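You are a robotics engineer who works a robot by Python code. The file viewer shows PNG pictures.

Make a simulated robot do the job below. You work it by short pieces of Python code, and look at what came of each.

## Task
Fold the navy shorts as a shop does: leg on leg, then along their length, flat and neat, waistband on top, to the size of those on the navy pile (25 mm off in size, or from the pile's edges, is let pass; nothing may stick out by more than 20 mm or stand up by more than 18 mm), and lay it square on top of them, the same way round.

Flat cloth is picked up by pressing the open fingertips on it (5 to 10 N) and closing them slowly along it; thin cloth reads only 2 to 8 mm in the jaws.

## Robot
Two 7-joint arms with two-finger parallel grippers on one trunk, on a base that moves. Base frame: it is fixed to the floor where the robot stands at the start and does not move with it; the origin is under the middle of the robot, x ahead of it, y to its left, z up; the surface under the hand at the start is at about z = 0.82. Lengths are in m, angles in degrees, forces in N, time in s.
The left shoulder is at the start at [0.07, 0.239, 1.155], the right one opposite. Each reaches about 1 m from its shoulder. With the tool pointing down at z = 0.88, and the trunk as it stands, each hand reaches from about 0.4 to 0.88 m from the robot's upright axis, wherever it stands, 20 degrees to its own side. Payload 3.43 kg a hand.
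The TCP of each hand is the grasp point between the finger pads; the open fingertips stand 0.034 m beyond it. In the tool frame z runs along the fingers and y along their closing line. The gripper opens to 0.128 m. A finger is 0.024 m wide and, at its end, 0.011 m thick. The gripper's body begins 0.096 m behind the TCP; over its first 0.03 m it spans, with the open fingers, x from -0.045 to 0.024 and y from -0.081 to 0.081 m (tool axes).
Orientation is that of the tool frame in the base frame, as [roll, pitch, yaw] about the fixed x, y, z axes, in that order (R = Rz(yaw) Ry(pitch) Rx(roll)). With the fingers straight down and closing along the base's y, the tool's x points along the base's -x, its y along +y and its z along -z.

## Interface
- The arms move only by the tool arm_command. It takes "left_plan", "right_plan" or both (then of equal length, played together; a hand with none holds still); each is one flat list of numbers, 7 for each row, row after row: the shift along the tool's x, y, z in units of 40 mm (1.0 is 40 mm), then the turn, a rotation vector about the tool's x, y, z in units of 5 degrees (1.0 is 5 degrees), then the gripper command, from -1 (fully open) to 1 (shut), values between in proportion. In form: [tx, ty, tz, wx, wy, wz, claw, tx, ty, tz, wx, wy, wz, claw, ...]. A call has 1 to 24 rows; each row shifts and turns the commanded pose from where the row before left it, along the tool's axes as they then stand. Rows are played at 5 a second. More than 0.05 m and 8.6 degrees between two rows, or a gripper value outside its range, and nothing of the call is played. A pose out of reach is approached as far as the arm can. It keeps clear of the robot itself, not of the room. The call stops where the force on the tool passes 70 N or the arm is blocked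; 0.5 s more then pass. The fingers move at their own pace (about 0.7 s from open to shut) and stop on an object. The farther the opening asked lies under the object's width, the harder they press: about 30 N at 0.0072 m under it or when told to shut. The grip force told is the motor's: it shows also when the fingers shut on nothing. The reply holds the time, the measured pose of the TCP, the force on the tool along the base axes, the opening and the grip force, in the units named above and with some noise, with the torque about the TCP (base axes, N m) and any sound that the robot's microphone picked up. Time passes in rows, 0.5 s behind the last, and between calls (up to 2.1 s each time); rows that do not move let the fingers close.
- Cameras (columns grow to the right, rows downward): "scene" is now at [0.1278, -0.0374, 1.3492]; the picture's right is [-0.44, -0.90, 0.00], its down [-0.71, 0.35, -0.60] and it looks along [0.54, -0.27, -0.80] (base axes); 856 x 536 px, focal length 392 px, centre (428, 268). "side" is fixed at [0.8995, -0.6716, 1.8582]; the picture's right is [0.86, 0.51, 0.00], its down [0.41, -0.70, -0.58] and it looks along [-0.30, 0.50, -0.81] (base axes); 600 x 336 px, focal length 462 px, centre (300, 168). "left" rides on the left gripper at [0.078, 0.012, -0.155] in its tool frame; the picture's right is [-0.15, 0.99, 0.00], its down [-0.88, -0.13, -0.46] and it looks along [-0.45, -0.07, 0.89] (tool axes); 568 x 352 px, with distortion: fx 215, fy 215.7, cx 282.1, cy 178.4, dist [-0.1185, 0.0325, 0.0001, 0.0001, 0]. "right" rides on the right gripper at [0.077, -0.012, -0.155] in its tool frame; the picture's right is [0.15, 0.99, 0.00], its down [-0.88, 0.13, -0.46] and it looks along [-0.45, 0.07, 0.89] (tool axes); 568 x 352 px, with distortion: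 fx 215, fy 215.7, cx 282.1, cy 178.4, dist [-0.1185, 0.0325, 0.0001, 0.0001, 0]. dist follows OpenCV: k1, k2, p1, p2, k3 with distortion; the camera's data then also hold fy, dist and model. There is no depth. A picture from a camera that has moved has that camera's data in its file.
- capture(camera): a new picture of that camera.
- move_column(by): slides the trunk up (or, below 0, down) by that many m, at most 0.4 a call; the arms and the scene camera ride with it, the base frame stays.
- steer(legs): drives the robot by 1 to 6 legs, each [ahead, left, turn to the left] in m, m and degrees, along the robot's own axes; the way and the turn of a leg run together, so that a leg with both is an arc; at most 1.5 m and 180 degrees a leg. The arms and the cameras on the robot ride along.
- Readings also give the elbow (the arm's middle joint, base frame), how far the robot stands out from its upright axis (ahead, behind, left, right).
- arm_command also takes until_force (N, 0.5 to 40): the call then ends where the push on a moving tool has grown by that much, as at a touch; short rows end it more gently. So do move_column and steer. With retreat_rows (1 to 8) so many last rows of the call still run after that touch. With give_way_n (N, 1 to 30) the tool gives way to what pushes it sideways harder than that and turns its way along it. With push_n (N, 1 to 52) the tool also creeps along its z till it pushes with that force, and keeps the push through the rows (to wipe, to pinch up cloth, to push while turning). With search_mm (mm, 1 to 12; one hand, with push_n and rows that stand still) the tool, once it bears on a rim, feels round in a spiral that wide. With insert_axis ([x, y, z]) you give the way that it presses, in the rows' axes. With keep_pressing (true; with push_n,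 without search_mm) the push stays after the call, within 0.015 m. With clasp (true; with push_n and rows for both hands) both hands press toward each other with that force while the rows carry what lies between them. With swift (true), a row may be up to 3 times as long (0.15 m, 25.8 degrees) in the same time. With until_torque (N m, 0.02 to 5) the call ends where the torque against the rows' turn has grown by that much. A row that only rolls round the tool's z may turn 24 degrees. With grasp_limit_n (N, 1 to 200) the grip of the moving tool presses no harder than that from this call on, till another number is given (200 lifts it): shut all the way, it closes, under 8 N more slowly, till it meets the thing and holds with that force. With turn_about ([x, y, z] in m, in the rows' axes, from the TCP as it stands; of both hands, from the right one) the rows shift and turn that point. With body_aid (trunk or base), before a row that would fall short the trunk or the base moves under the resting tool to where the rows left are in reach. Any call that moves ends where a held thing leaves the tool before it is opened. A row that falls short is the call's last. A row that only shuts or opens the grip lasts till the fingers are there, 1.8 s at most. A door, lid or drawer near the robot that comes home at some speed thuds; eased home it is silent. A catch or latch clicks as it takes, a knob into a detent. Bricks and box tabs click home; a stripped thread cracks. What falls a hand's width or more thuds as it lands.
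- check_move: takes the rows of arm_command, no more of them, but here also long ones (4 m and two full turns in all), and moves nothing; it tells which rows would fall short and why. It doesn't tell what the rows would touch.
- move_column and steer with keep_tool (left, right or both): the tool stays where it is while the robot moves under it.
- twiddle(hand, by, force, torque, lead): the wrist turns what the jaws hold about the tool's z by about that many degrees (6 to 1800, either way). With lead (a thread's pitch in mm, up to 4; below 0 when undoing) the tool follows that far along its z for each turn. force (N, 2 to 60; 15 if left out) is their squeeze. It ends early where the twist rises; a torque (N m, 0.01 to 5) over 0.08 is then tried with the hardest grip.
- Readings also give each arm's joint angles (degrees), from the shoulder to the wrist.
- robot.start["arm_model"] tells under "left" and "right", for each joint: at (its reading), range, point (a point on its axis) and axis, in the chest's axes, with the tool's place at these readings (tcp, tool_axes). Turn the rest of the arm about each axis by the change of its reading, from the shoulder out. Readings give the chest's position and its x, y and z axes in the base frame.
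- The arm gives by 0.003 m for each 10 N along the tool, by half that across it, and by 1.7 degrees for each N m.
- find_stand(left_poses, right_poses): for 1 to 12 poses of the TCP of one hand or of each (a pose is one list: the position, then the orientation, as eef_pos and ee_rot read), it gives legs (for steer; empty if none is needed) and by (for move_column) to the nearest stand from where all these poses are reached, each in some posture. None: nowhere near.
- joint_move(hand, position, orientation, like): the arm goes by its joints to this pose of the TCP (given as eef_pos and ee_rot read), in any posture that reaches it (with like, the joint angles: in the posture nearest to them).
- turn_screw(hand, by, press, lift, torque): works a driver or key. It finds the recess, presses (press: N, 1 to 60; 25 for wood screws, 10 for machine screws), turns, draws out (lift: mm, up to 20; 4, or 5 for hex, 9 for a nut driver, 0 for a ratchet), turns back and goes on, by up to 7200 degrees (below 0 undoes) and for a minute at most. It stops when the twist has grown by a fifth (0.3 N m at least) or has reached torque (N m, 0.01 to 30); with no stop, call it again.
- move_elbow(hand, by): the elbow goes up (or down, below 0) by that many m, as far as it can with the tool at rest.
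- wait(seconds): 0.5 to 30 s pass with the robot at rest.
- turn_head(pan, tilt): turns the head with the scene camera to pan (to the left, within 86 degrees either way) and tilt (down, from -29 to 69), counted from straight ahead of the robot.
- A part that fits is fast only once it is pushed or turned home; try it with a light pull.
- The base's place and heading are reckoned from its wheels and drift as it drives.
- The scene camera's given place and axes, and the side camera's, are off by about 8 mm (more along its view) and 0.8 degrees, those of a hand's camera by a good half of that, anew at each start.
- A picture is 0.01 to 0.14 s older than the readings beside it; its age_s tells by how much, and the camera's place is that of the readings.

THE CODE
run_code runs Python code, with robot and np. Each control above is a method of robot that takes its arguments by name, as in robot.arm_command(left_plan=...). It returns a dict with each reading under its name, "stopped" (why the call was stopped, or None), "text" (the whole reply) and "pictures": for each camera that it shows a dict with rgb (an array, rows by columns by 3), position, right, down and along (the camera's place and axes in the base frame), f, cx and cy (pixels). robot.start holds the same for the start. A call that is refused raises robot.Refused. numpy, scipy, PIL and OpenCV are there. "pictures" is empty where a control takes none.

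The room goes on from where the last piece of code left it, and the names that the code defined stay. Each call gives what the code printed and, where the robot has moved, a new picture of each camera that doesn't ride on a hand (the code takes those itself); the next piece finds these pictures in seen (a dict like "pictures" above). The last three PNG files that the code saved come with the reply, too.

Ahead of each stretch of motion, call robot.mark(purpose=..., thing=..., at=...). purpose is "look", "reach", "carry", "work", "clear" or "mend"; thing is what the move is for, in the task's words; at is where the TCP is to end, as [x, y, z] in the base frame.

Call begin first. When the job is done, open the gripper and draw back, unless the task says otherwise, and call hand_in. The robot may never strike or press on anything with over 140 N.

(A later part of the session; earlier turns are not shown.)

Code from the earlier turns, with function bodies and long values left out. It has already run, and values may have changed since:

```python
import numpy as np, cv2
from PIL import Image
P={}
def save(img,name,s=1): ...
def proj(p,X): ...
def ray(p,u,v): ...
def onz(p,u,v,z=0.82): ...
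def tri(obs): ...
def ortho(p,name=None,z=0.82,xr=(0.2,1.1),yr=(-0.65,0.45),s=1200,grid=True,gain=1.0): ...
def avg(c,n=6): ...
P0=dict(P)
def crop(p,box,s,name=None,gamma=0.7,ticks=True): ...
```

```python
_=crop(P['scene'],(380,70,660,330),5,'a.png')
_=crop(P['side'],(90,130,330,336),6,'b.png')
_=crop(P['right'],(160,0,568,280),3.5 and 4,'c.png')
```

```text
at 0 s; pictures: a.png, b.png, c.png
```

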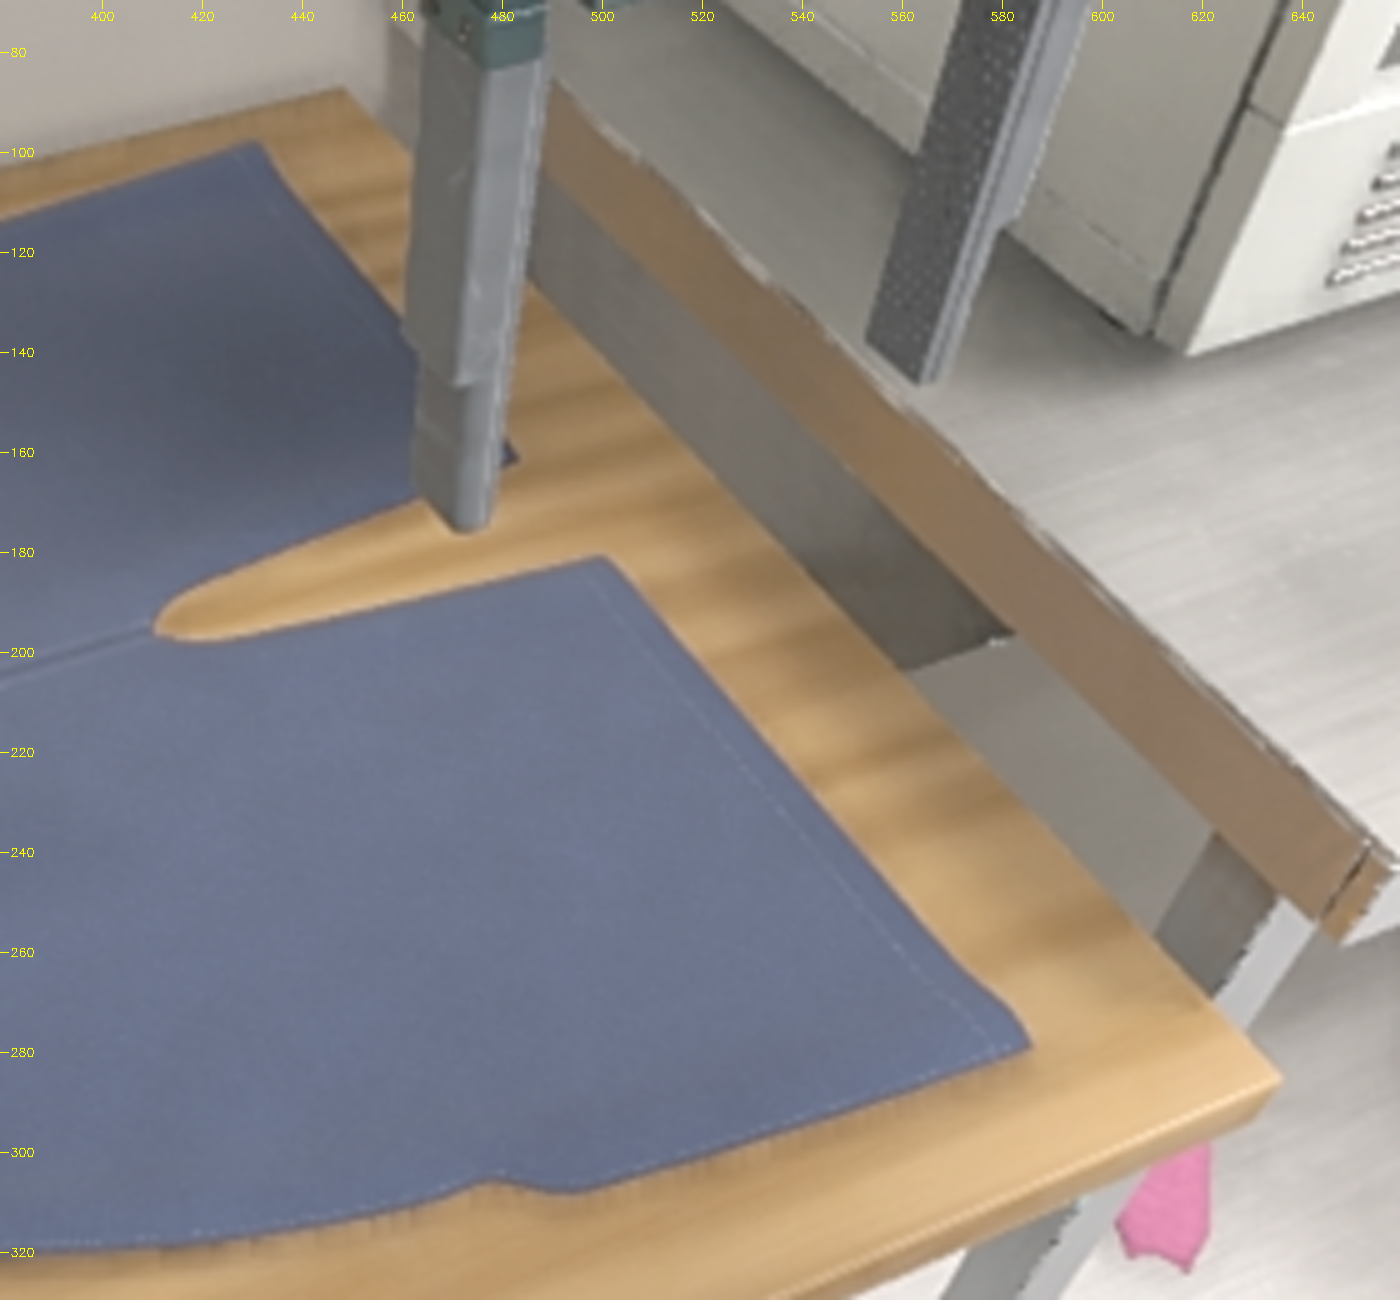

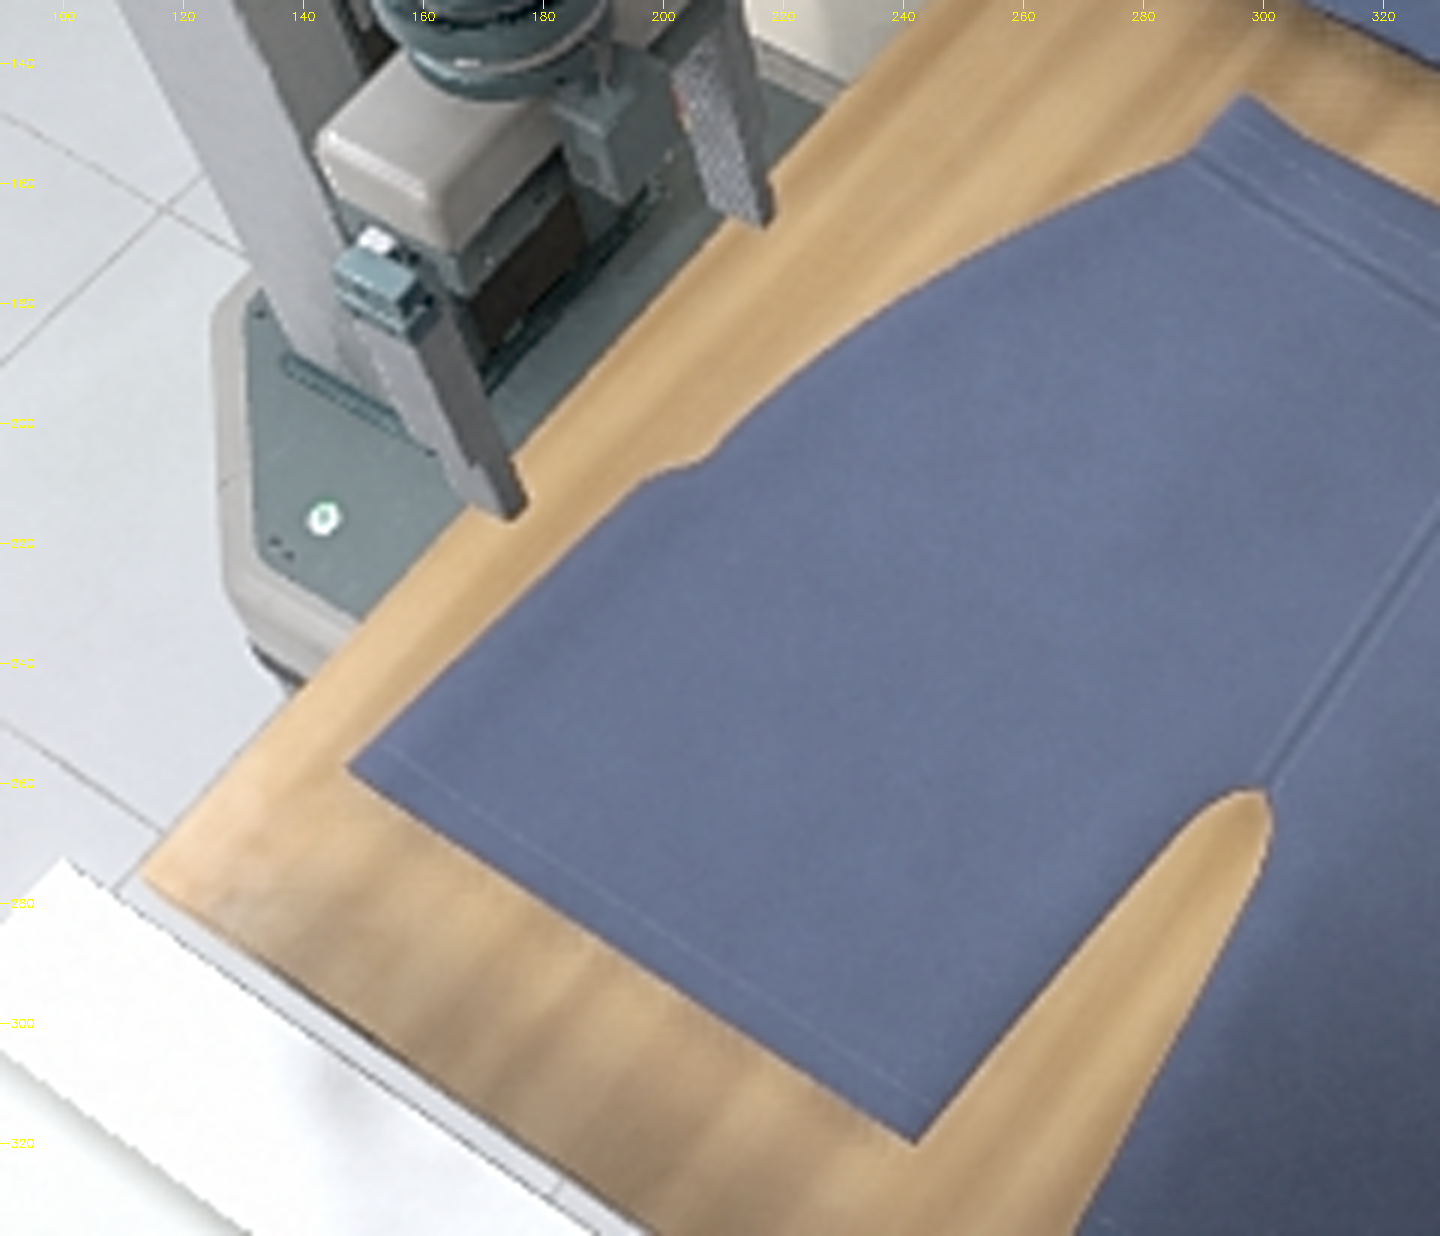

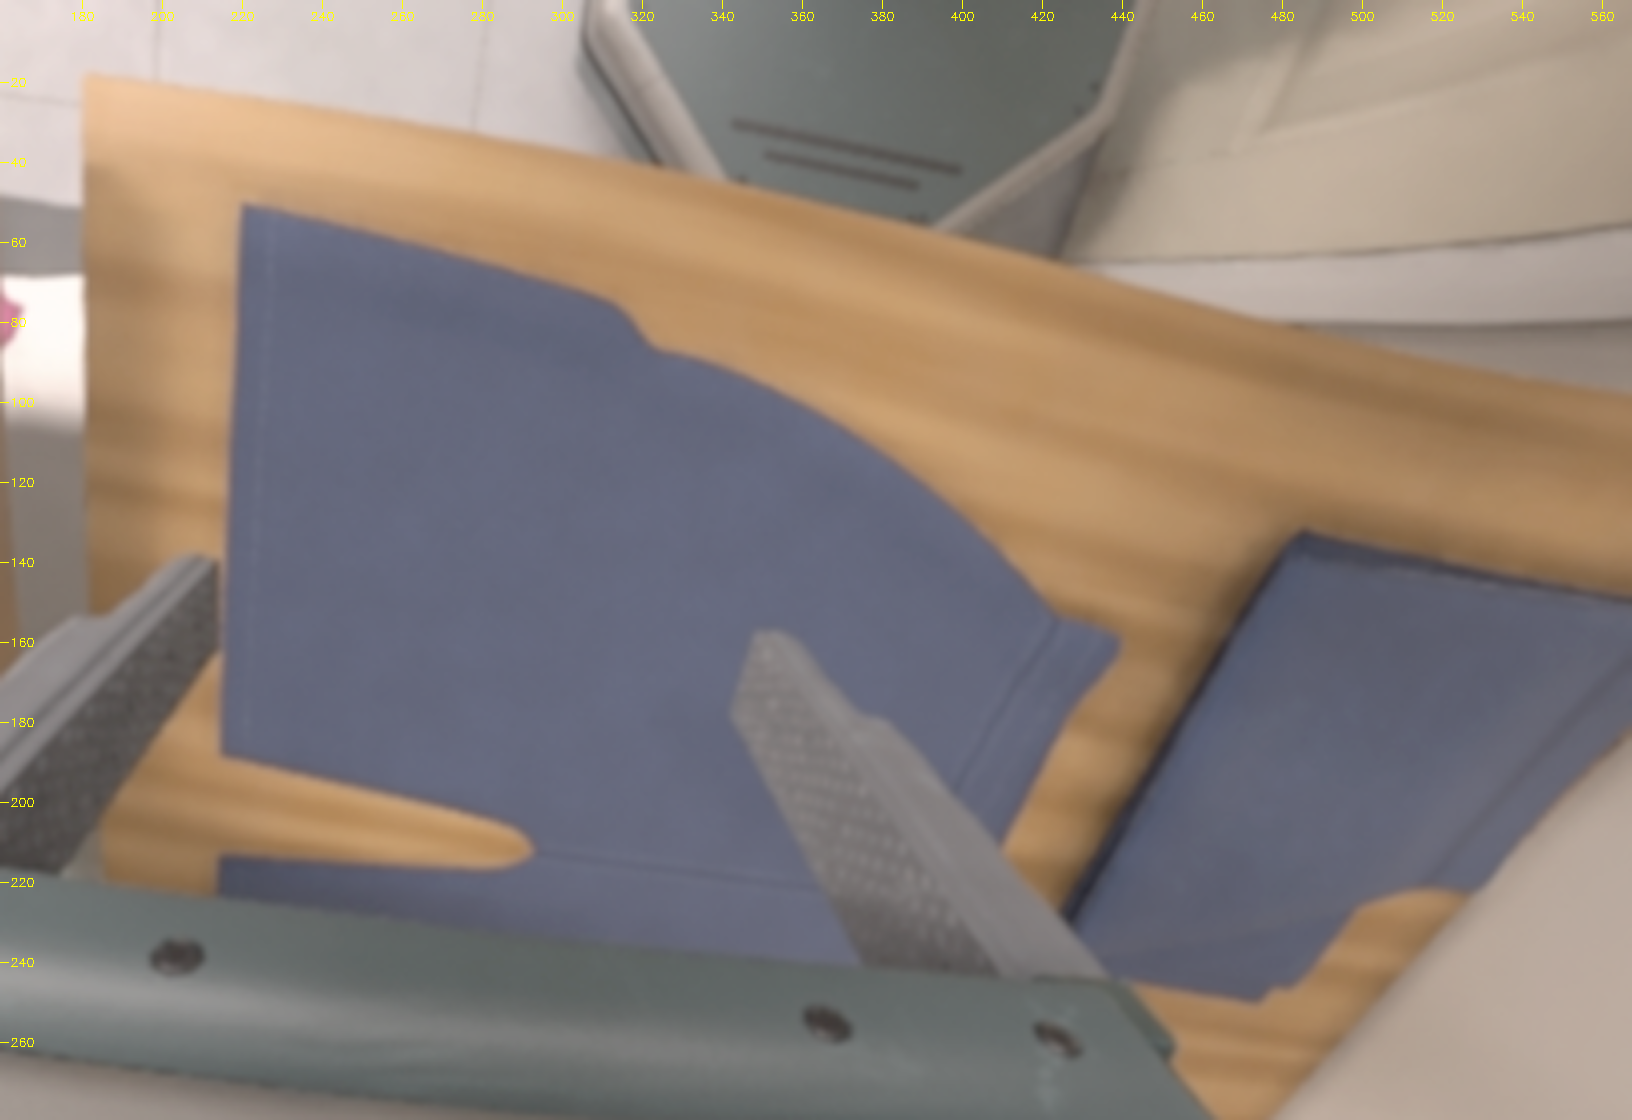

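```python
_=crop(P['left'],(0,60,200,280),6,'a.png')
_=crop(P['side'],(380,100,600,336),5,'b.png')
_=crop(P['scene'],(0,0,260,200),5,'c.png')
```

```text
at 0 s; pictures: a.png, b.png, c.png
```

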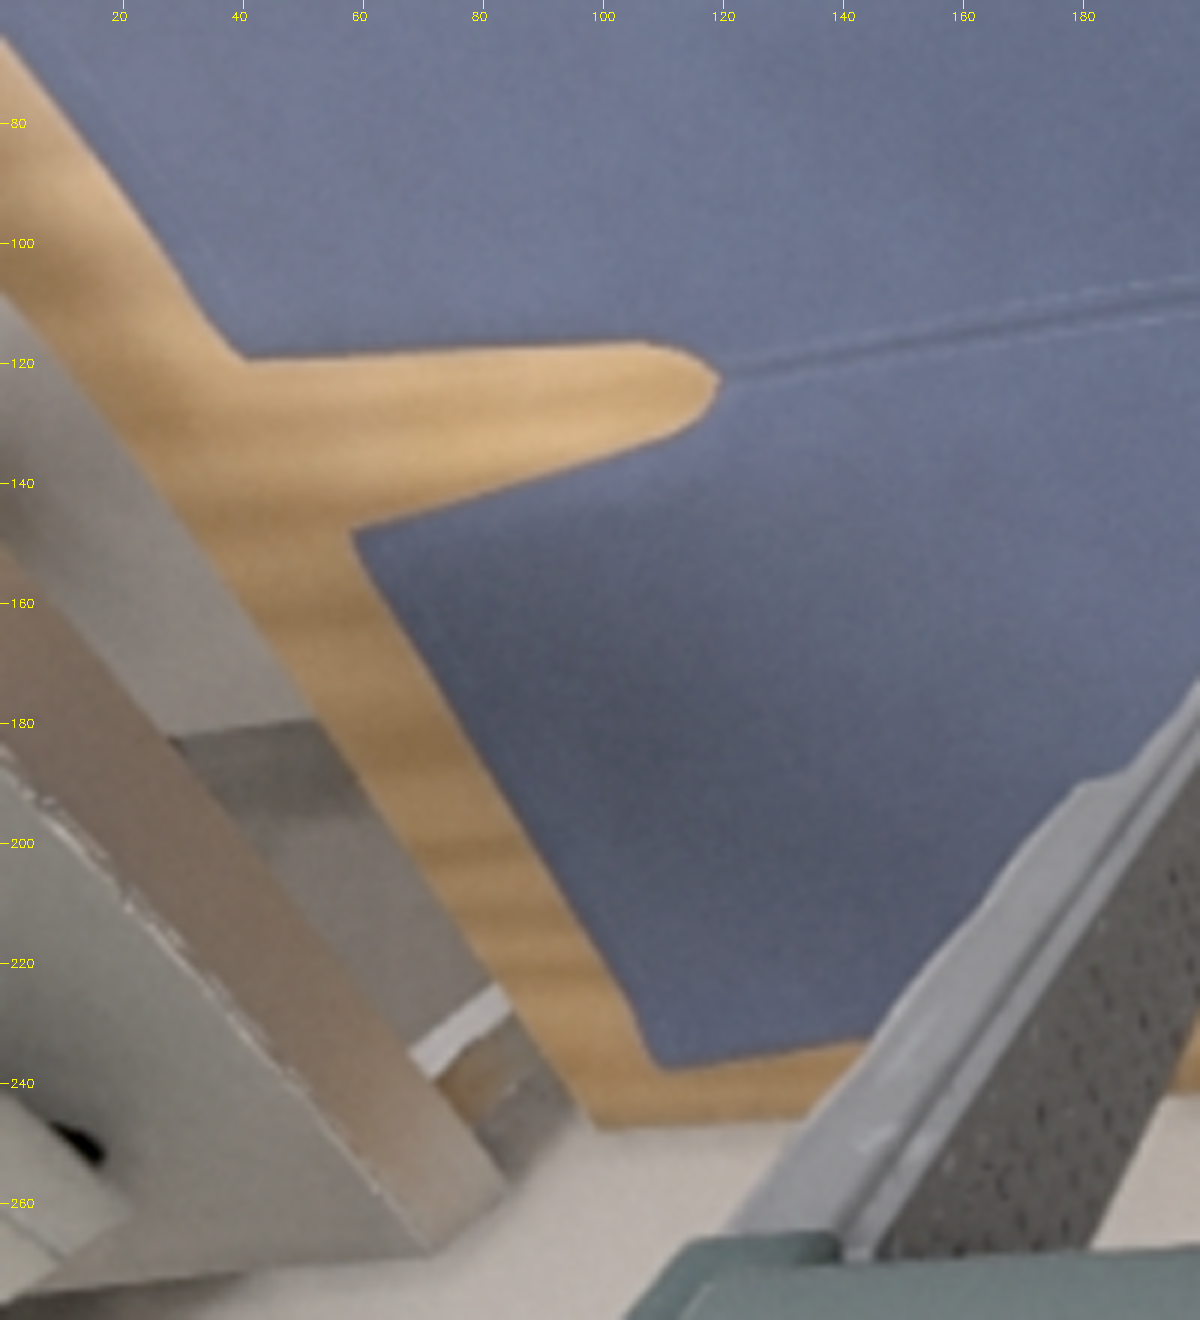

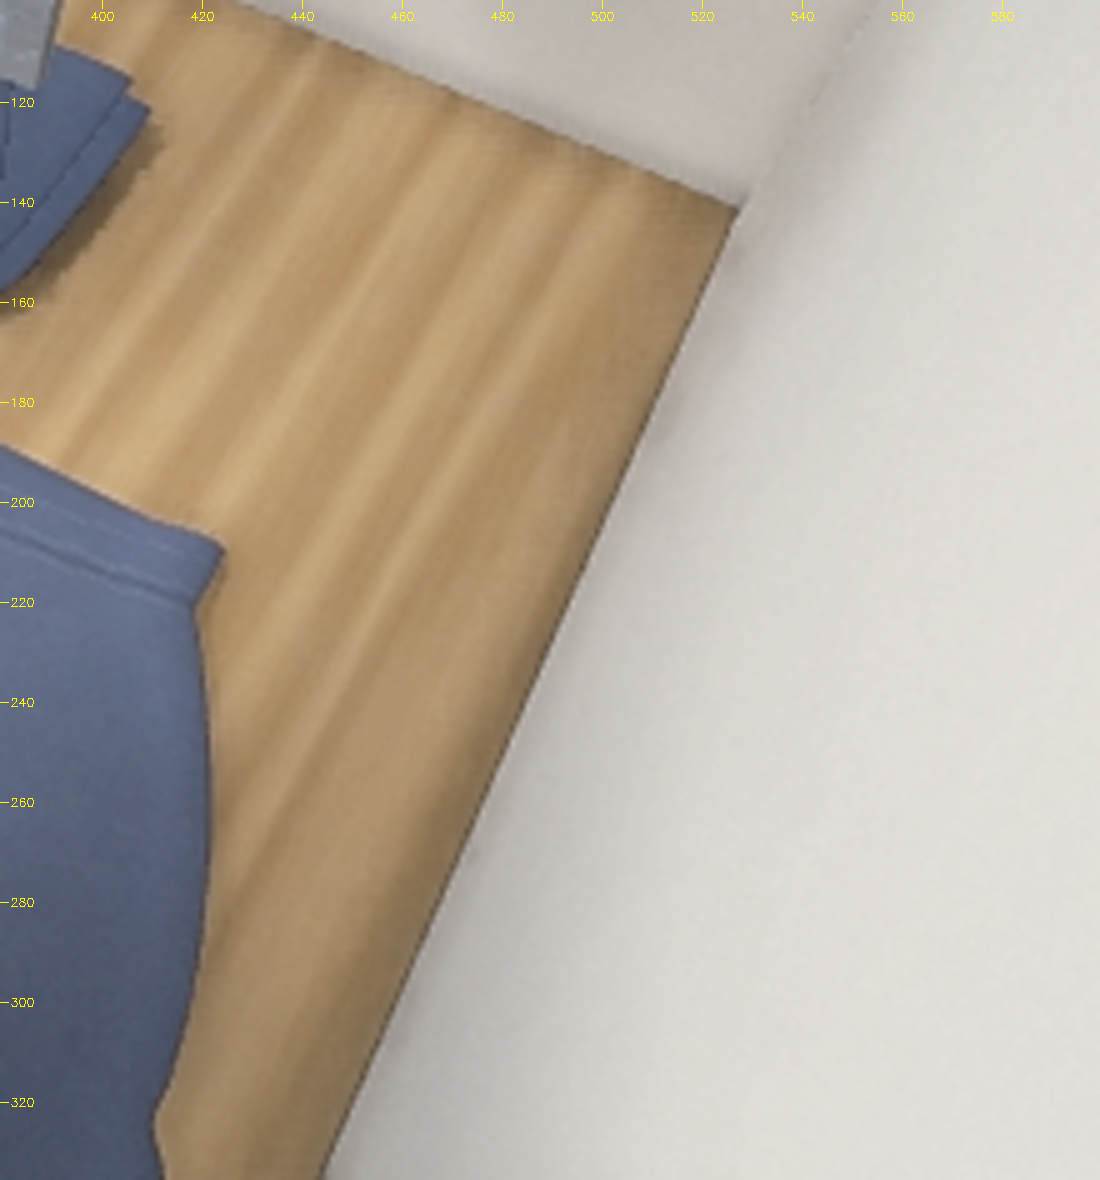

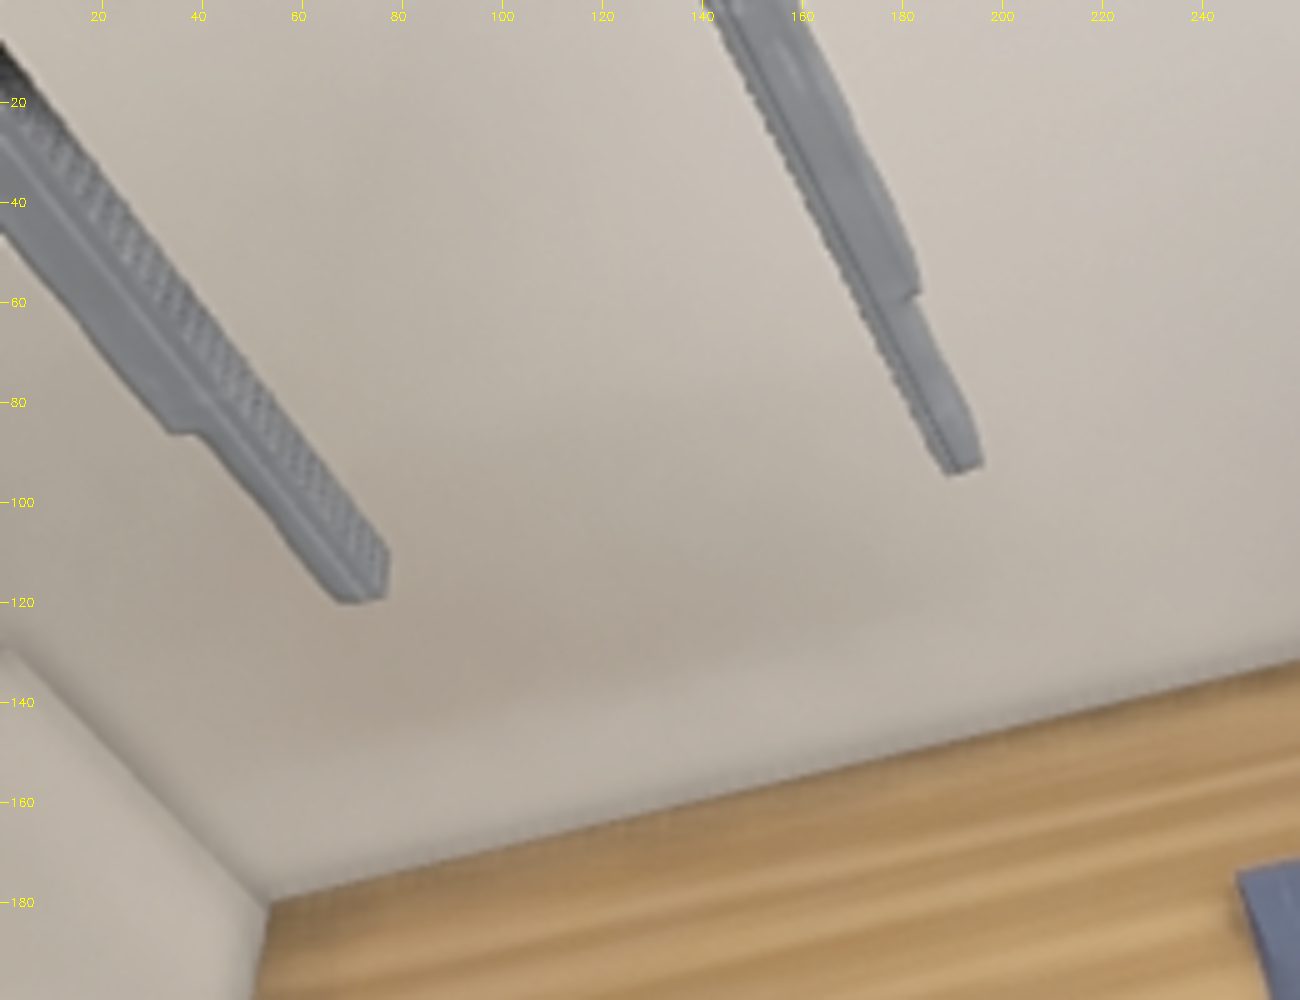

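```python
from scipy.spatial.transform import Rotation as Rot
from scipy.optimize import least_squares
CR={'sA':('scene',0,160,4),'sB':('scene',380,70,5),'sC':('scene',0,0,5),'dA':('side',260,40,6),'dB':('side',90,130,6),'dC':('side',380,100,5),'lA':('left',190,0,5),'lB':('left',0,60,6),'rA':('right',160,0,4)}
F={'Tfl':[('sC',271,903),('dC',739,209)],'Tfr':[('sB',345,87),('lB',596,1131)],'Tnr':[('sB',1281,1076),('dB',140,877),('rA',83,73)],
'crotch':[('sB',152,629),('dB',1268,792),('lB',721,377),('rA',535,851)],'seamX':[('sA',1193,279),('dA',517,918),('lA',133,540)],
'hemNO':[('sB',1032,1046),('dB',345,767),('rA',243,204)],'hemNI':[('sB',606,555),('dB',916,1146),('lB',243,361),('rA',220,755)],
'hemFI':[('sB',519,461),('lB',351,531),('rA',218,855)],'hemFO':[('sB',260,141),('lB',660,1071)],
'wN':[('sA',1148,655),('dA',225,632),('rA',1121,637)],'wF':[('sA',990,59),('dA',990,1020),('lA',357,940)],
'bN':[('sA',1255,630),('dA',172,692),('rA',1060,613)],'bF':[('sA',1073,40),('dA',953,1085),('lA',277,946)],
'notchN':[('sB',492,1182),('dB',706,461),('rA',653,347)],
'pHem1':[('sA',441,406),('dA',902,492),('lA',903,558),('rA',1260,1003)],'pHem2':[('sA',399,443),('dA',879,456),('lA',940,511),('rA',1295,988)],
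'pWF':[('sA',168,699),('lA',1138,217)],'pWN':[('sA',95,1213),('dA',436,155)],'pFN':[('sA',988,840),('dA',175,467)],'pFF':[('sA',895,308),('dA',682,718),('lA',435,535)]}
KN=[('sC',385,598,(0.7048,0.155,1.0903)),('sC',945,475,(0.7048,0.027,1.0903)),('dA',708,447,(0.7048,0.017,1.0903)),('dA',765,468,(0.7288,0.017,1.0903)),
('sB',920,384,(0.4392,-0.3937,1.0491)),('sB',866,341,(0.4632,-0.3937,1.0491)),('sB',490,528,(0.4392,-0.2657,1.0491)),
('dB',763,229,(0.4632,-0.2657,1.0491)),('dB',712,203,(0.4392,-0.2657,1.0491)),('dB',510,521,(0.4632,-0.4037,1.0491)),
('lA',828,730,(0.7048,0.155,1.0903)),('lA',828,848,(0.7288,0.155,1.0903)),('lA',122,826,(0.7048,0.027,1.0903)),('lA',157,932,(0.7288,0.027,1.0903)),
('rA',217,560,(0.4392,-0.3937,1.0491)),('rA',756,633,(0.4392,-0.2657,1.0491)),('rA',731,712,(0.4632,-0.2657,1.0491))]
def uvc(k,X,Y):
    c,x0,y0,s=CR[k]; return c,x0+X/s-.5,y0+Y/s-.5
cams=['scene','side','left','right']
def corr(p,d):
    # d: shift & rotvec in camera axes
    A=np.stack([p['right'],p['down'],p['along']],1)
    U,_,Vt=np.linalg.svd(A);A=U@Vt
    q=dict(p); q['position']=p['position']+A@d[:3]; B=A@Rot.from_rotvec(d[3:6]).as_matrix()
    q['right'],q['down'],q['along']=B[:,0],B[:,1],B[:,2]; return q
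names=list(F)
X0=np.array([tri([(P0[uvc(*o)[0]],)+uvc(*o)[1:] for o in F[n]])[0] for n in names])
def res(x):
    C={c:corr(P0[c],x[6*i:6*i+6]) for i,c in enumerate(cams)}
    X=x[24:].reshape(-1,3); r=[]
    for n,Xi in zip(names,X):
        for o in F[n]:
            c,u,v=uvc(*o); r+=list((proj(C[c],Xi)-[u,v])/0.5)
    for k,a,b,Xk in KN:
        c,u,v=uvc(k,a,b); r+=list((proj(C[c],Xk)-[u,v])/1.2)
    for i,c in enumerate(cams):
        f=1 if i<2 else .55
        r+=list(x[6*i:6*i+3]/(np.array([.005,.005,.009])*f))+list(x[6*i+3:6*i+6]/(np.radians(.6)*f))
    r+=[(X[0,2]-X[1,2])/.001,(X[0,2]-X[2,2])/.001]
    return np.array(r)
sol=least_squares(res,np.r_[np.zeros(24),X0.ravel()],loss='soft_l1',x_scale=0.01)
DC={c:sol.x[6*i:6*i+6] for i,c in enumerate(cams)}
for c in cams: print(c,np.round(DC[c][:3]*1000,1),np.round(np.degrees(DC[c][3:]),2))
PT=dict(zip(names,sol.x[24:].reshape(-1,3)))
for n in names: print(n,np.round(PT[n],4))
print(np.round(res(sol.x),1))
```

```text
scene [  4.5  -4.8 -12.4] [ 0.25 -0.15 -0.32]
side [2.6 6.  2.1] [-0.12  0.43  0.11]
left [-2.8 -4.6  5.9] [ 0.11 -0.06 -0.09]
right [ 2.5  0.8 -2.5] [-0.15 -0.4   0.33]
Tfl [1.0502 0.384  0.8165]
Tfr [ 1.0258 -0.5434  0.8166]
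Tnr [ 0.3099 -0.5247  0.8163]
crotch [ 0.6752 -0.2704  0.8201]
seamX [ 0.6806 -0.0424  0.8231]
hemNO [ 0.3538 -0.4506  0.8249]
hemNI [ 0.6346 -0.4591  0.8205]
hemFI [ 0.704  -0.4601  0.8208]
hemFO [ 0.9838 -0.4711  0.8247]
wN [0.4886 0.025  0.8271]
wF [0.8786 0.0135 0.8258]
bN [ 0.4825 -0.0153  0.8247]
bF [ 0.8765 -0.026   0.8258]
notchN [ 0.3892 -0.2614  0.8197]
pHem1 [0.7318 0.2647 0.8375]
pHem2 [0.7138 0.2784 0.8407]
pWF [0.6171 0.3515 0.8421]
pWN [0.4262 0.3544 0.8423]
pFN [0.425  0.0885 0.8493]
pFF [0.6981 0.0806 0.844 ]
[-0.3 -0.1 -0.2  0.6  0.2  0.   0.2 -0.  -0.   0.4  0.1 -0.8 -0.9  0.4
  0.5  0.7 -0.3 -0.3  0.   0.9  0.3  0.5  0.2 -0.6  0.7  0.4  0.3 -2.1
 -0.2 -0.2  0.5  0.2 -0.1 -0.7 -0.9  0.2 -0.3  0.5 -0.2 -0.6 -0.   0.5
  0.6 -0.3  0.   0.5  0.9 -0.4  0.  -0.1  0.1 -0.1 -0.8 -0.4 -0.9  1.3
  0.1 -0.5  0.1  0.2  0.1 -0.2 -0.1  0.3 -0.6  0.  -1.7  0.2 -0.3  0.2
 -3.1  0.4 -0.7  0.6 -0.7  0.5  0.3 -0.1  0.3  0.4  0.5 -0.1  0.   0.3
  0.2 -0.7 -0.4  0.1 -0.1  0.2  0.   0.3  0.6 -0.9 -0.2 -0.5 -0.7  0.7
  0.5 -0.1  0.9 -0.   0.   0.   0.  -0.   0.2  0.   0.3 -0.3  0.5  0.2
 -0.5 -1.1  0.3  0.9  0.3 -0.8 -0.6 -0.2  0.6 -0.6  1.  -0.1  0.2  0.4
 -0.1 -0.5  1.9 -0.6  0.2  0.3 -0.2  0.1  0.8  0.3 -1.  -0.7 -1.  -0.1
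  0.7 -0.6  0.6  0.4  0.7 -0.5  0.1 -0.9 -0.   0.9  0.9 -1.  -1.4  0.4
 -0.3 -0.5  0.5  1.2  0.2 -0.2  0.7  0.2 -1.  -1.7  1.2  0.3 -0.2 -0.3
  0.9  0.3 -0.5 -0.5 -1.2  1.  -0.1  0.1]
at 0 s; pictures: none, as the robot has not moved
```

```python
def C(p,c): return corr(p,DC[c])
Q={c:C(P0[c],c) for c in cams}
print('counter corner',tri([(Q['scene'],653,238),(Q['right'],141,20),(Q['side'],100.5,272.5)]))
print('appliance corner',tri([(Q['scene'],617,140),(Q['right'],96,158)]))
print('wall corner',tri([(Q['scene'],53.5,179),(Q['side'],529,140.5)]))
a=ortho(Q['scene'],'a.png',z=0.822,gain=1.3)
b=ortho(Q['side'],'b.png',z=0.822,gain=1.3)
Image.fromarray(cv2.resize(P0['side']['rgb'],None,fx=2.5,fy=2.5,interpolation=cv2.INTER_CUBIC)).save('c.png')
AM=robot.start['arm_model']
def fk(hand,q):
    m=AM[hand]; R=np.eye(3); t=np.zeros(3); pts=[]; axs=[]
    for i in range(7):
        p=R@np.array(m['point'][i])+t; a=R@np.array(m['axis'][i]); a/=np.linalg.norm(a)
        pts.append(p); axs.append(a)
        Ri=Rot.from_rotvec(a*np.radians(q[i]-m['at'][i])).as_matrix()
        R=Ri@R; t=Ri@(t-p)+p
    return R@np.array(m['tcp'])+t, R@np.array(m['tool_axes']).T, np.array(pts), np.array(axs)
for h in ['left','right']:
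    print(fk(h,robot.start[h+'_joint angles'])[:2])
```

```text
counter corner (array([ 0.3329197 , -0.54295695,  0.90114094]), [array([3.7, 1. ]), array([0.2, 2.4]), array([ 1.7, -0.6])])
appliance corner (array([ 0.54044507, -0.63938417,  0.92293859]), [array([-0.2,  0. ]), array([-0.2, -0.1])])
wall corner (array([1.0528946 , 0.38516548, 0.81891997]), [array([-1.4, -0.4]), array([-0.4,  0.6])])
(array([ 0.70783856,  0.09308292, -0.02479253]), array([[-0.99999632,  0.00110329,  0.007519  ],
       [ 0.00110175,  0.99999922, -0.00134537],
       [-0.0075206 , -0.00133637, -0.99999675]]))
(array([ 0.44253144, -0.32735636, -0.0672809 ]), array([[-1.00000029e+00,  1.54709624e-03,  7.38084540e-03],
       [ 1.55035786e-03,  9.99999355e-01,  3.36953451e-04],
       [-7.38020901e-03,  3.40121828e-04, -1.00000083e+00]]))
at 0 s; pictures: a.png, b.png, c.png
```

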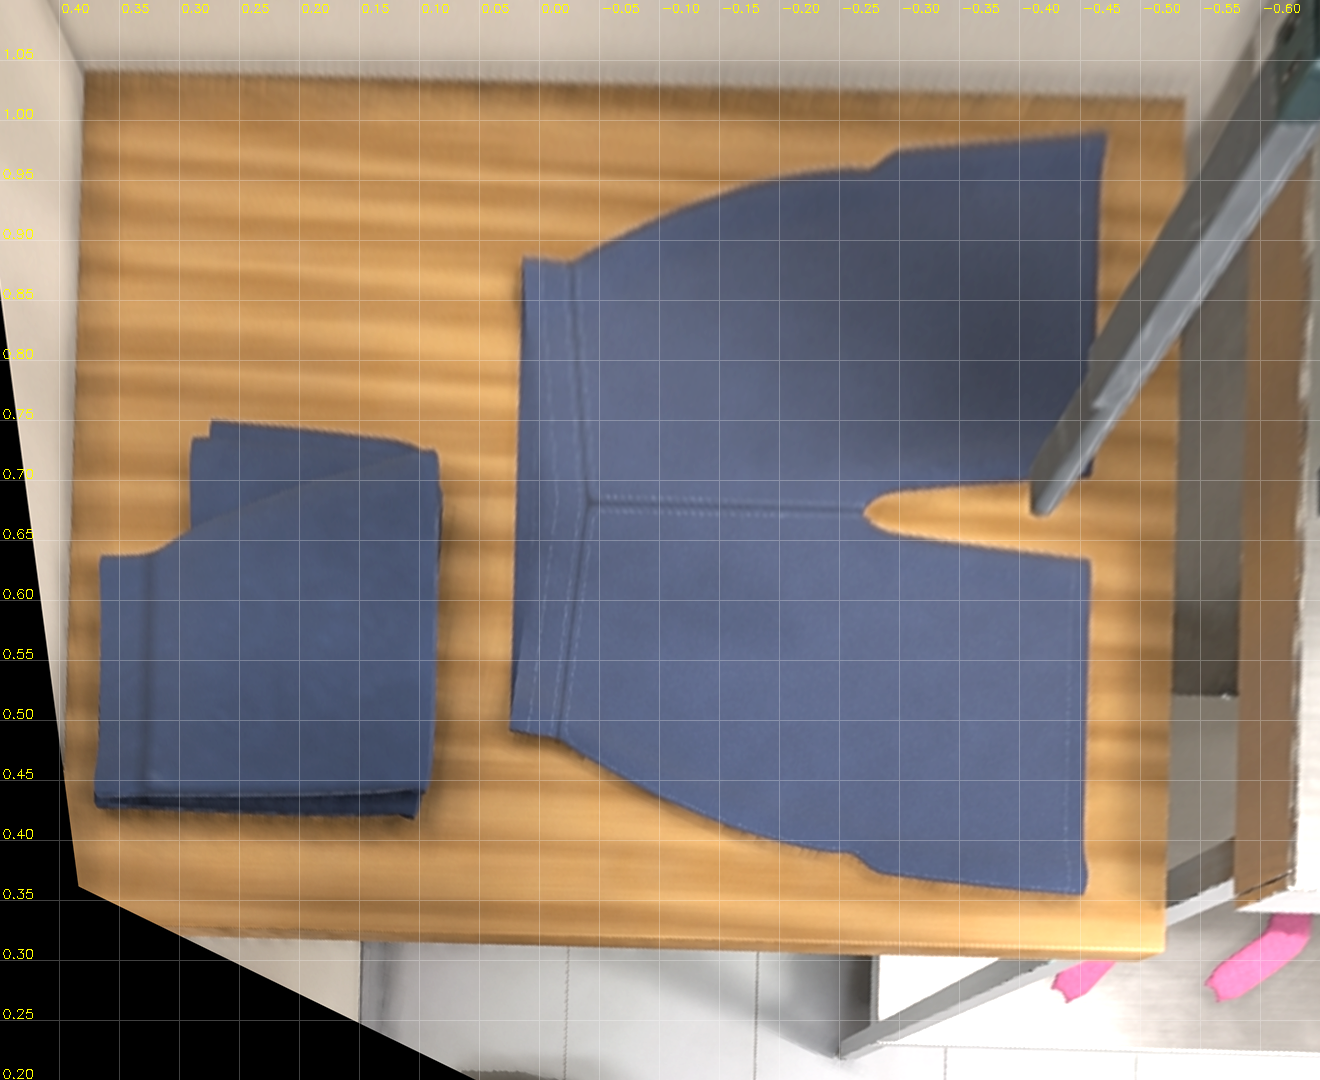

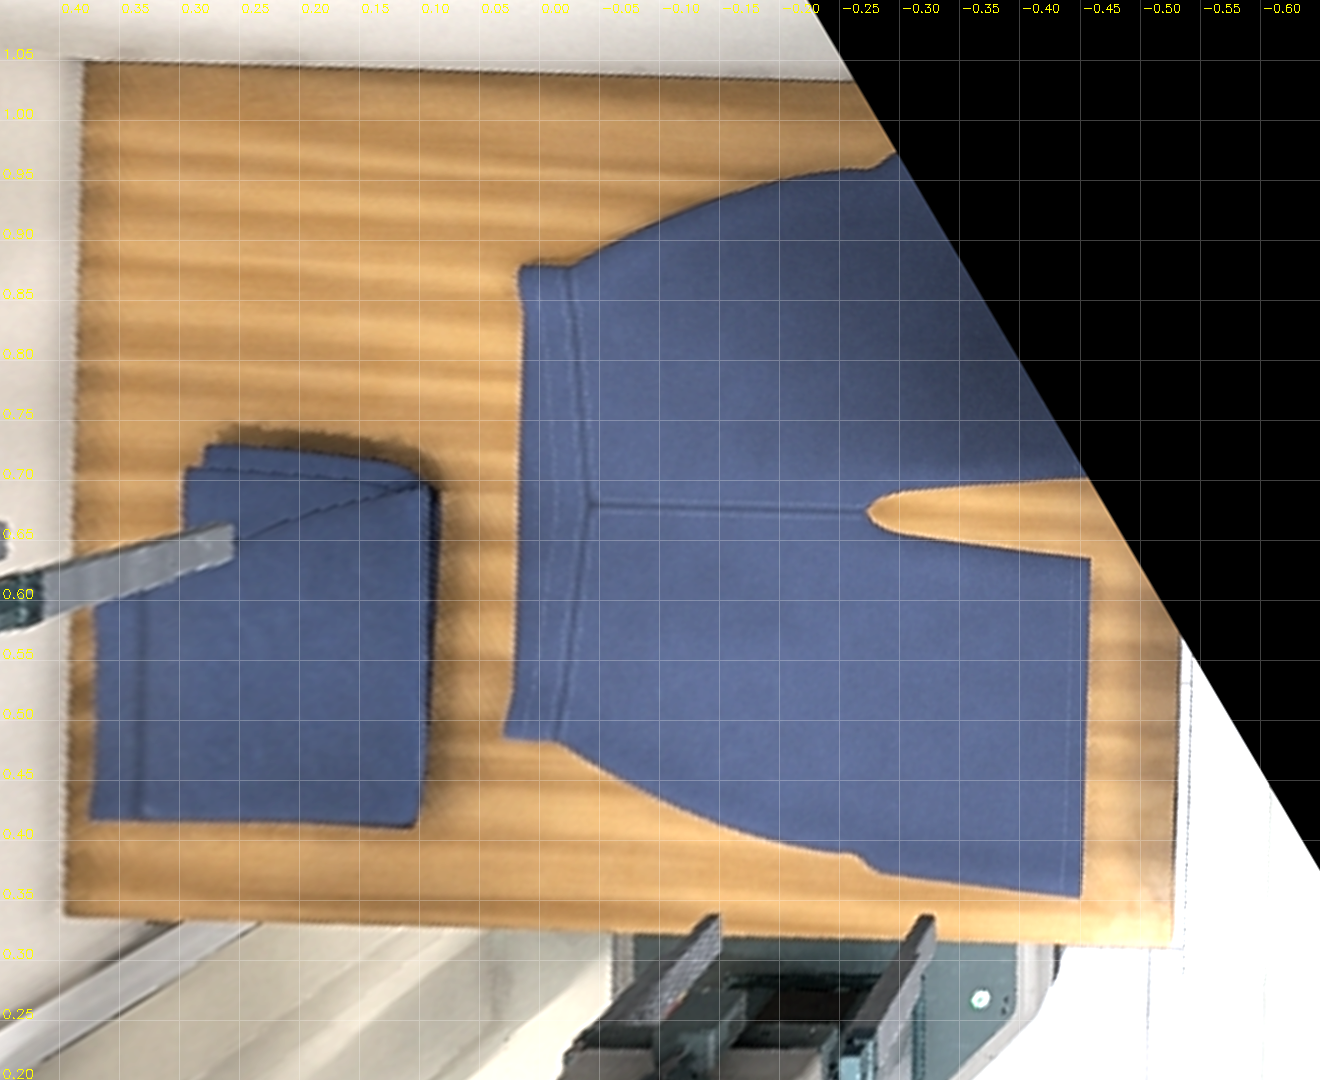

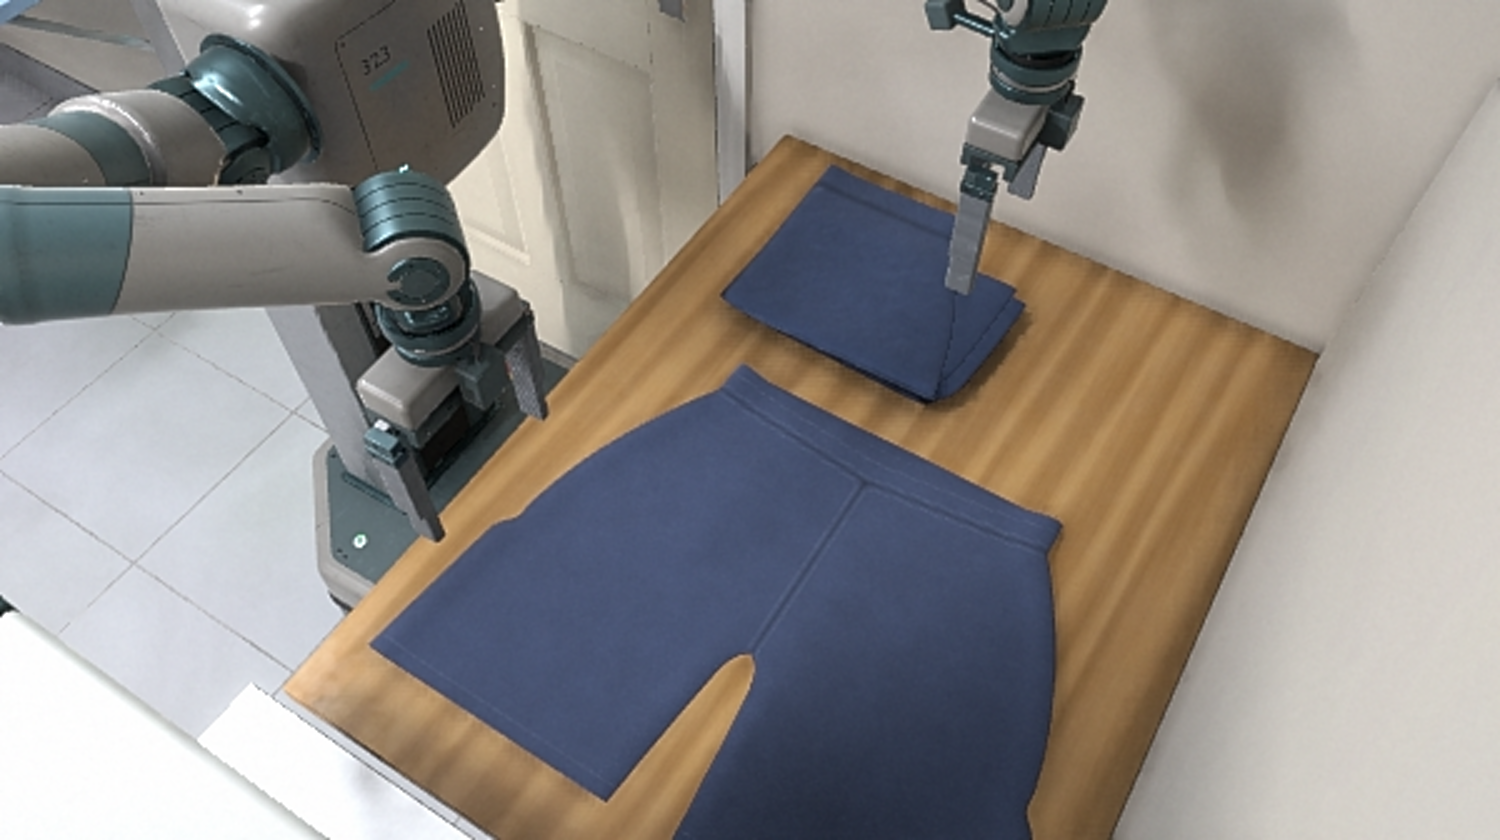

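```python
S={'r':robot.start}
def show(r,keys=('eef_pos','ee_rot','force','opening','grip_force','joint angles','elbow')):
    print('t',r.get('time_s'),'stopped:',r['stopped'])
    for h in ['left','right']:
        print(' ',h,{k:r.get(h+'_'+k) for k in keys})
    print('  base',r.get('robot x, y, heading'),'chest',r.get('chest position'),'out',r.get('stands out'))
def upd(r,verbose=True):
    S['r']=r
    if verbose: show(r)
    return r
def pose(h,r=None):
    r=r or S['r']
    return np.array(r[h+'_eef_pos'],float),Rot.from_euler('xyz',r[h+'_ee_rot'],degrees=True)
R0=Rot.from_euler('xyz',[180,0,180],degrees=True)
def ori(psi,fwd=0,left=0):
    # yaw psi, then fingers lean toward +x by fwd and toward +y by left (deg)
    return Rot.from_rotvec(np.radians([left,-fwd,0]))*Rot.from_euler('z',psi,degrees=True)*R0
def claw(o): return float(np.clip(1-o/0.064,-1,1))
def tcp(tip,R): return np.array(tip)-R.apply([0,0,0.034])
def tip(h,r=None):
    p,R=pose(h,r); return p+R.apply([0,0,0.034])
def rows(start,way):
    p,R=start; out=[]
    for q,Rq,o in way:
        d=R.inv().apply(np.array(q)-p)/0.04; w=np.degrees((R.inv()*Rq).as_rotvec())/5
        out+=list(d)+list(w)+[claw(o)]; p,R=np.array(q),Rq
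    return [float(x) for x in out]
def slerp(Ra,Rb,t): return Ra*Rot.from_rotvec((Ra.inv()*Rb).as_rotvec()*t)
def ease(t): return t*t*(3-2*t)
def line(start,p1,R1,o0,o1,n,via=None):
    p0,Ra=start; w=[]
    for i in range(1,n+1):
        t=0.5*ease(i/n)+0.5*i/n
        p=p0+(np.array(p1)-p0)*t if via is None else (1-t)**2*p0+2*t*(1-t)*np.array(via)+t*t*np.array(p1)
        w.append((p,slerp(Ra,R1,t),o0+(o1-o0)*t))
    return w
print(ori(0,20).apply([0,0,1]),ori(0,0,20).apply([0,0,1]),ori(-49).apply([0,1,0]))
robot.mark(purpose='reach',thing='navy shorts',at=[0.378,-0.43,0.853])
r=upd(robot.steer(legs=[[0.07,-0.07,0]]))
print(r['text'])
```

```text
[ 3.42020143e-01  1.22464680e-16 -9.39692621e-01] [ 1.23259516e-32  3.42020143e-01 -9.39692621e-01] [7.54709580e-01 6.56059029e-01 1.22464680e-16]
t 2.0 stopped: None
  left {'eef_pos': [0.7888, 0.02, 1.1244], 'ee_rot': [179.9, -0.1, 180.0], 'force': [0.3, -0.2, 0.1], 'opening': 0.128, 'grip_force': 0.1, 'joint angles': [109.0, 14.8, -92.2, 62.1, -75.0, 100.8, -131.6], 'elbow': [0.542, 0.246, 1.292]}
  right {'eef_pos': [0.5236, -0.4009, 1.0828], 'ee_rot': [179.8, -0.1, 179.9], 'force': [-0.3, -0.4, 0.4], 'opening': 0.128, 'grip_force': 0.1, 'joint angles': [-25.4, 128.5, 34.8, 124.6, -59.2, 73.8, -129.8], 'elbow': [0.287, -0.634, 1.398]}
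  base [0.0692, -0.0667, -0.0] chest [0.0766, -0.0721, 1.155] out [0.77, 0.3, 0.39, 0.65]
time_s: 2.0
left_eef_pos: [0.7888, 0.02, 1.1244]
left_ee_rot: [179.9, -0.1, 180.0]
left_force: [0.3, -0.2, 0.1]
left_moment: [0.03, 0.06, 0.02]
left_opening: 0.128
left_grip_force: 0.1
left_joint angles: [109.0, 14.8, -92.2, 62.1, -75.0, 100.8, -131.6]
left_elbow: [0.542, 0.246, 1.292]
right_eef_pos: [0.5236, -0.4009, 1.0828]
right_ee_rot: [179.8, -0.1, 179.9]
right_force: [-0.3, -0.4, 0.4]
right_moment: [0.06, -0.05, 0.01]
right_opening: 0.128
right_grip_force: 0.1
right_joint angles: [-25.4, 128.5, 34.8, 124.6, -59.2, 73.8, -129.8]
right_elbow: [0.287, -0.634, 1.398]
trunk travel left (down, up): [-0.636, 0.304]
robot x, y, heading: [0.0692, -0.0667, -0.0]
stands out: [0.77, 0.3, 0.39, 0.65]
chest position: [0.0766, -0.0721, 1.155]
chest axes: [[1.0, -0.0003, -0.0041], [0.0003, 1.0, 0.001], [0.0041, -0.001, 1.0]]
head pan, tilt: [-26.3, 52.7]
at 2 s; pictures: scene, side
```

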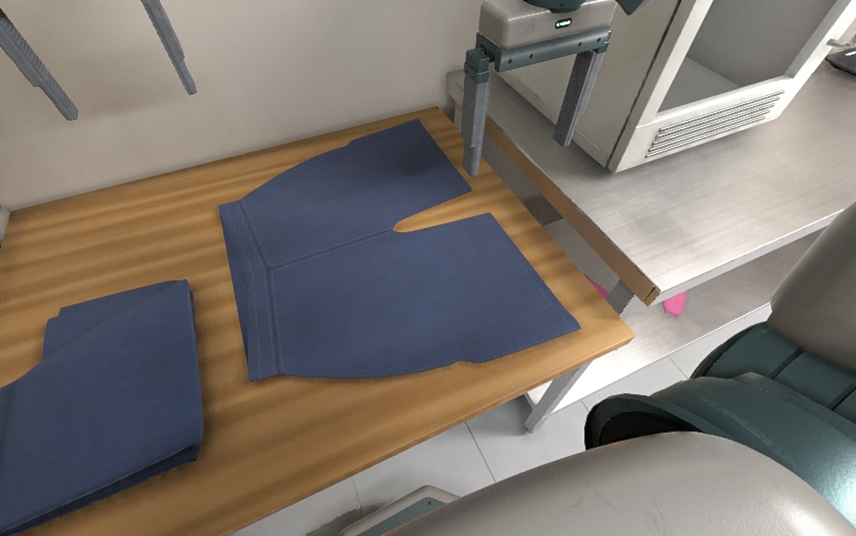

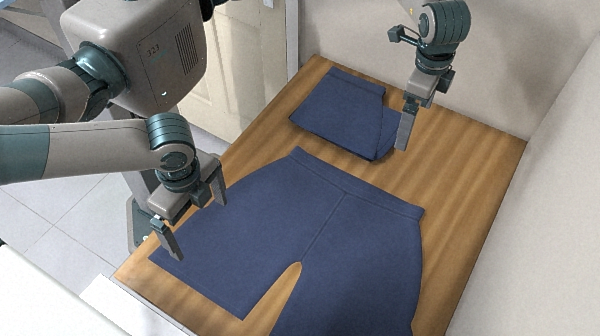

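```python
def grab(c,n=3): return C(avg(c,n),c)
def markpts(p,pts,box,s,name,gamma=0.7):
    im=crop(p,box,s,None,gamma)
    for X in pts:
        u,v=proj(p,X); cv2.drawMarker(im,(int((u-box[0]+.5)*s),int((v-box[1]+.5)*s)),(255,0,0),cv2.MARKER_CROSS,12,1)
    Image.fromarray(im).save(name)
p=grab('scene'); markpts(p,PT.values(),(140,90,660,480),3,'a.png')
ZT=0.817
dR=np.array([0.755,0.656,0]); dL=np.array([0.64,-0.768,0])
cR=PT['hemNO'].copy(); cL=PT['wN'].copy(); cR[2]=cL[2]=ZT
RR0=ori(-49); RL0=ori(40)
hovR=cR+0.032*dR+[0,0,0.034+0.05]; hovL=cL+0.032*dL+[0,0,0.034+0.05]
wl=line(pose('left'),hovL,RL0,0.128,0.04,12,via=[0.56,0.01,1.08]); wr=line(pose('right'),hovR,RR0,0.128,0.04,12,via=[0.41,-0.43,1.05])
r=robot.check_move(left_plan=rows(pose('left'),wl),right_plan=rows(pose('right'),wr)); print(r['text'])
def mirror(X):
    n=np.array([1,-0.03,0]); n/=np.linalg.norm(n); o=np.array([0.683,0,0]); d=(o-X)@n; return X+d*n,d,n
def foldpath(E,psi0,psi1,fwd1,N,short=0.004,k=0.92,pw=1.4,z0=ZT+0.003,z1=ZT+0.02,o=0.0):
    c,d,n=mirror(E); w=[]
    th=np.linspace(0,np.pi,2001); u=-np.sign(np.cos(th))*np.abs(np.cos(th))**(2/pw); h=k*np.sin(th).clip(0)**(2/pw)
    s=np.r_[0,np.cumsum(np.hypot(np.diff(u),np.diff(h)))]; s/=s[-1]
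    for i in range(1,N+1):
        t=0.35*ease(i/N)+0.65*i/N; ui=np.interp(t,s,u); hi=np.interp(t,s,h)
        X=c+n*(ui*d-short*t); X[2]=z0+(z1-z0)*t*t+hi*d
        R=ori(psi0+(psi1-psi0)*t,fwd1*ease(np.clip((t-.45)/.55,0,1)))
        w.append((tcp(X,R),R,o))
    return w
ER=cR+0.052*dR; EL=cL+0.052*dL
fr=foldpath(ER,-49,-134.4,22,20); fl=foldpath(EL,40,137,0,20)
r=robot.check_move(left_plan=rows(pose('left'),[wl[-1],(tcp(EL,RL0),RL0,0)]+fl),right_plan=rows(pose('right'),[wr[-1],(tcp(ER,RR0),RR0,0)]+fr)); print(r['text']); print(r.keys())
print(fr[-1][0],fl[-1][0])
```

```text
right hand would fall short: row 7, 8, 9, 10, 11, 12 (row 7: joint 4 at its end (1 is at the shoulder); short by 0.006 m and 1.0 degrees; the last pose is in reach with the trunk moved by 0.15 m; with body_aid the robot looks for a place from which the rows are in reach)
right hand would fall short: row 1, 2, 3, 4, 19, 20, 21, 22 (row 1: joint 4 at its end (1 is at the shoulder); short by 0.085 m and 17.0 degrees; another posture of the arm reaches the last pose; with body_aid the robot looks for a place from which the rows are in reach)
dict_keys(['stopped', 'text', 'right hand would fall short', 'pictures'])
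[ 0.93073098 -0.43301075  0.86852425] [ 0.83895399 -0.02442518  0.871     ]
at 2 s; pictures: scene, side, a.png
```

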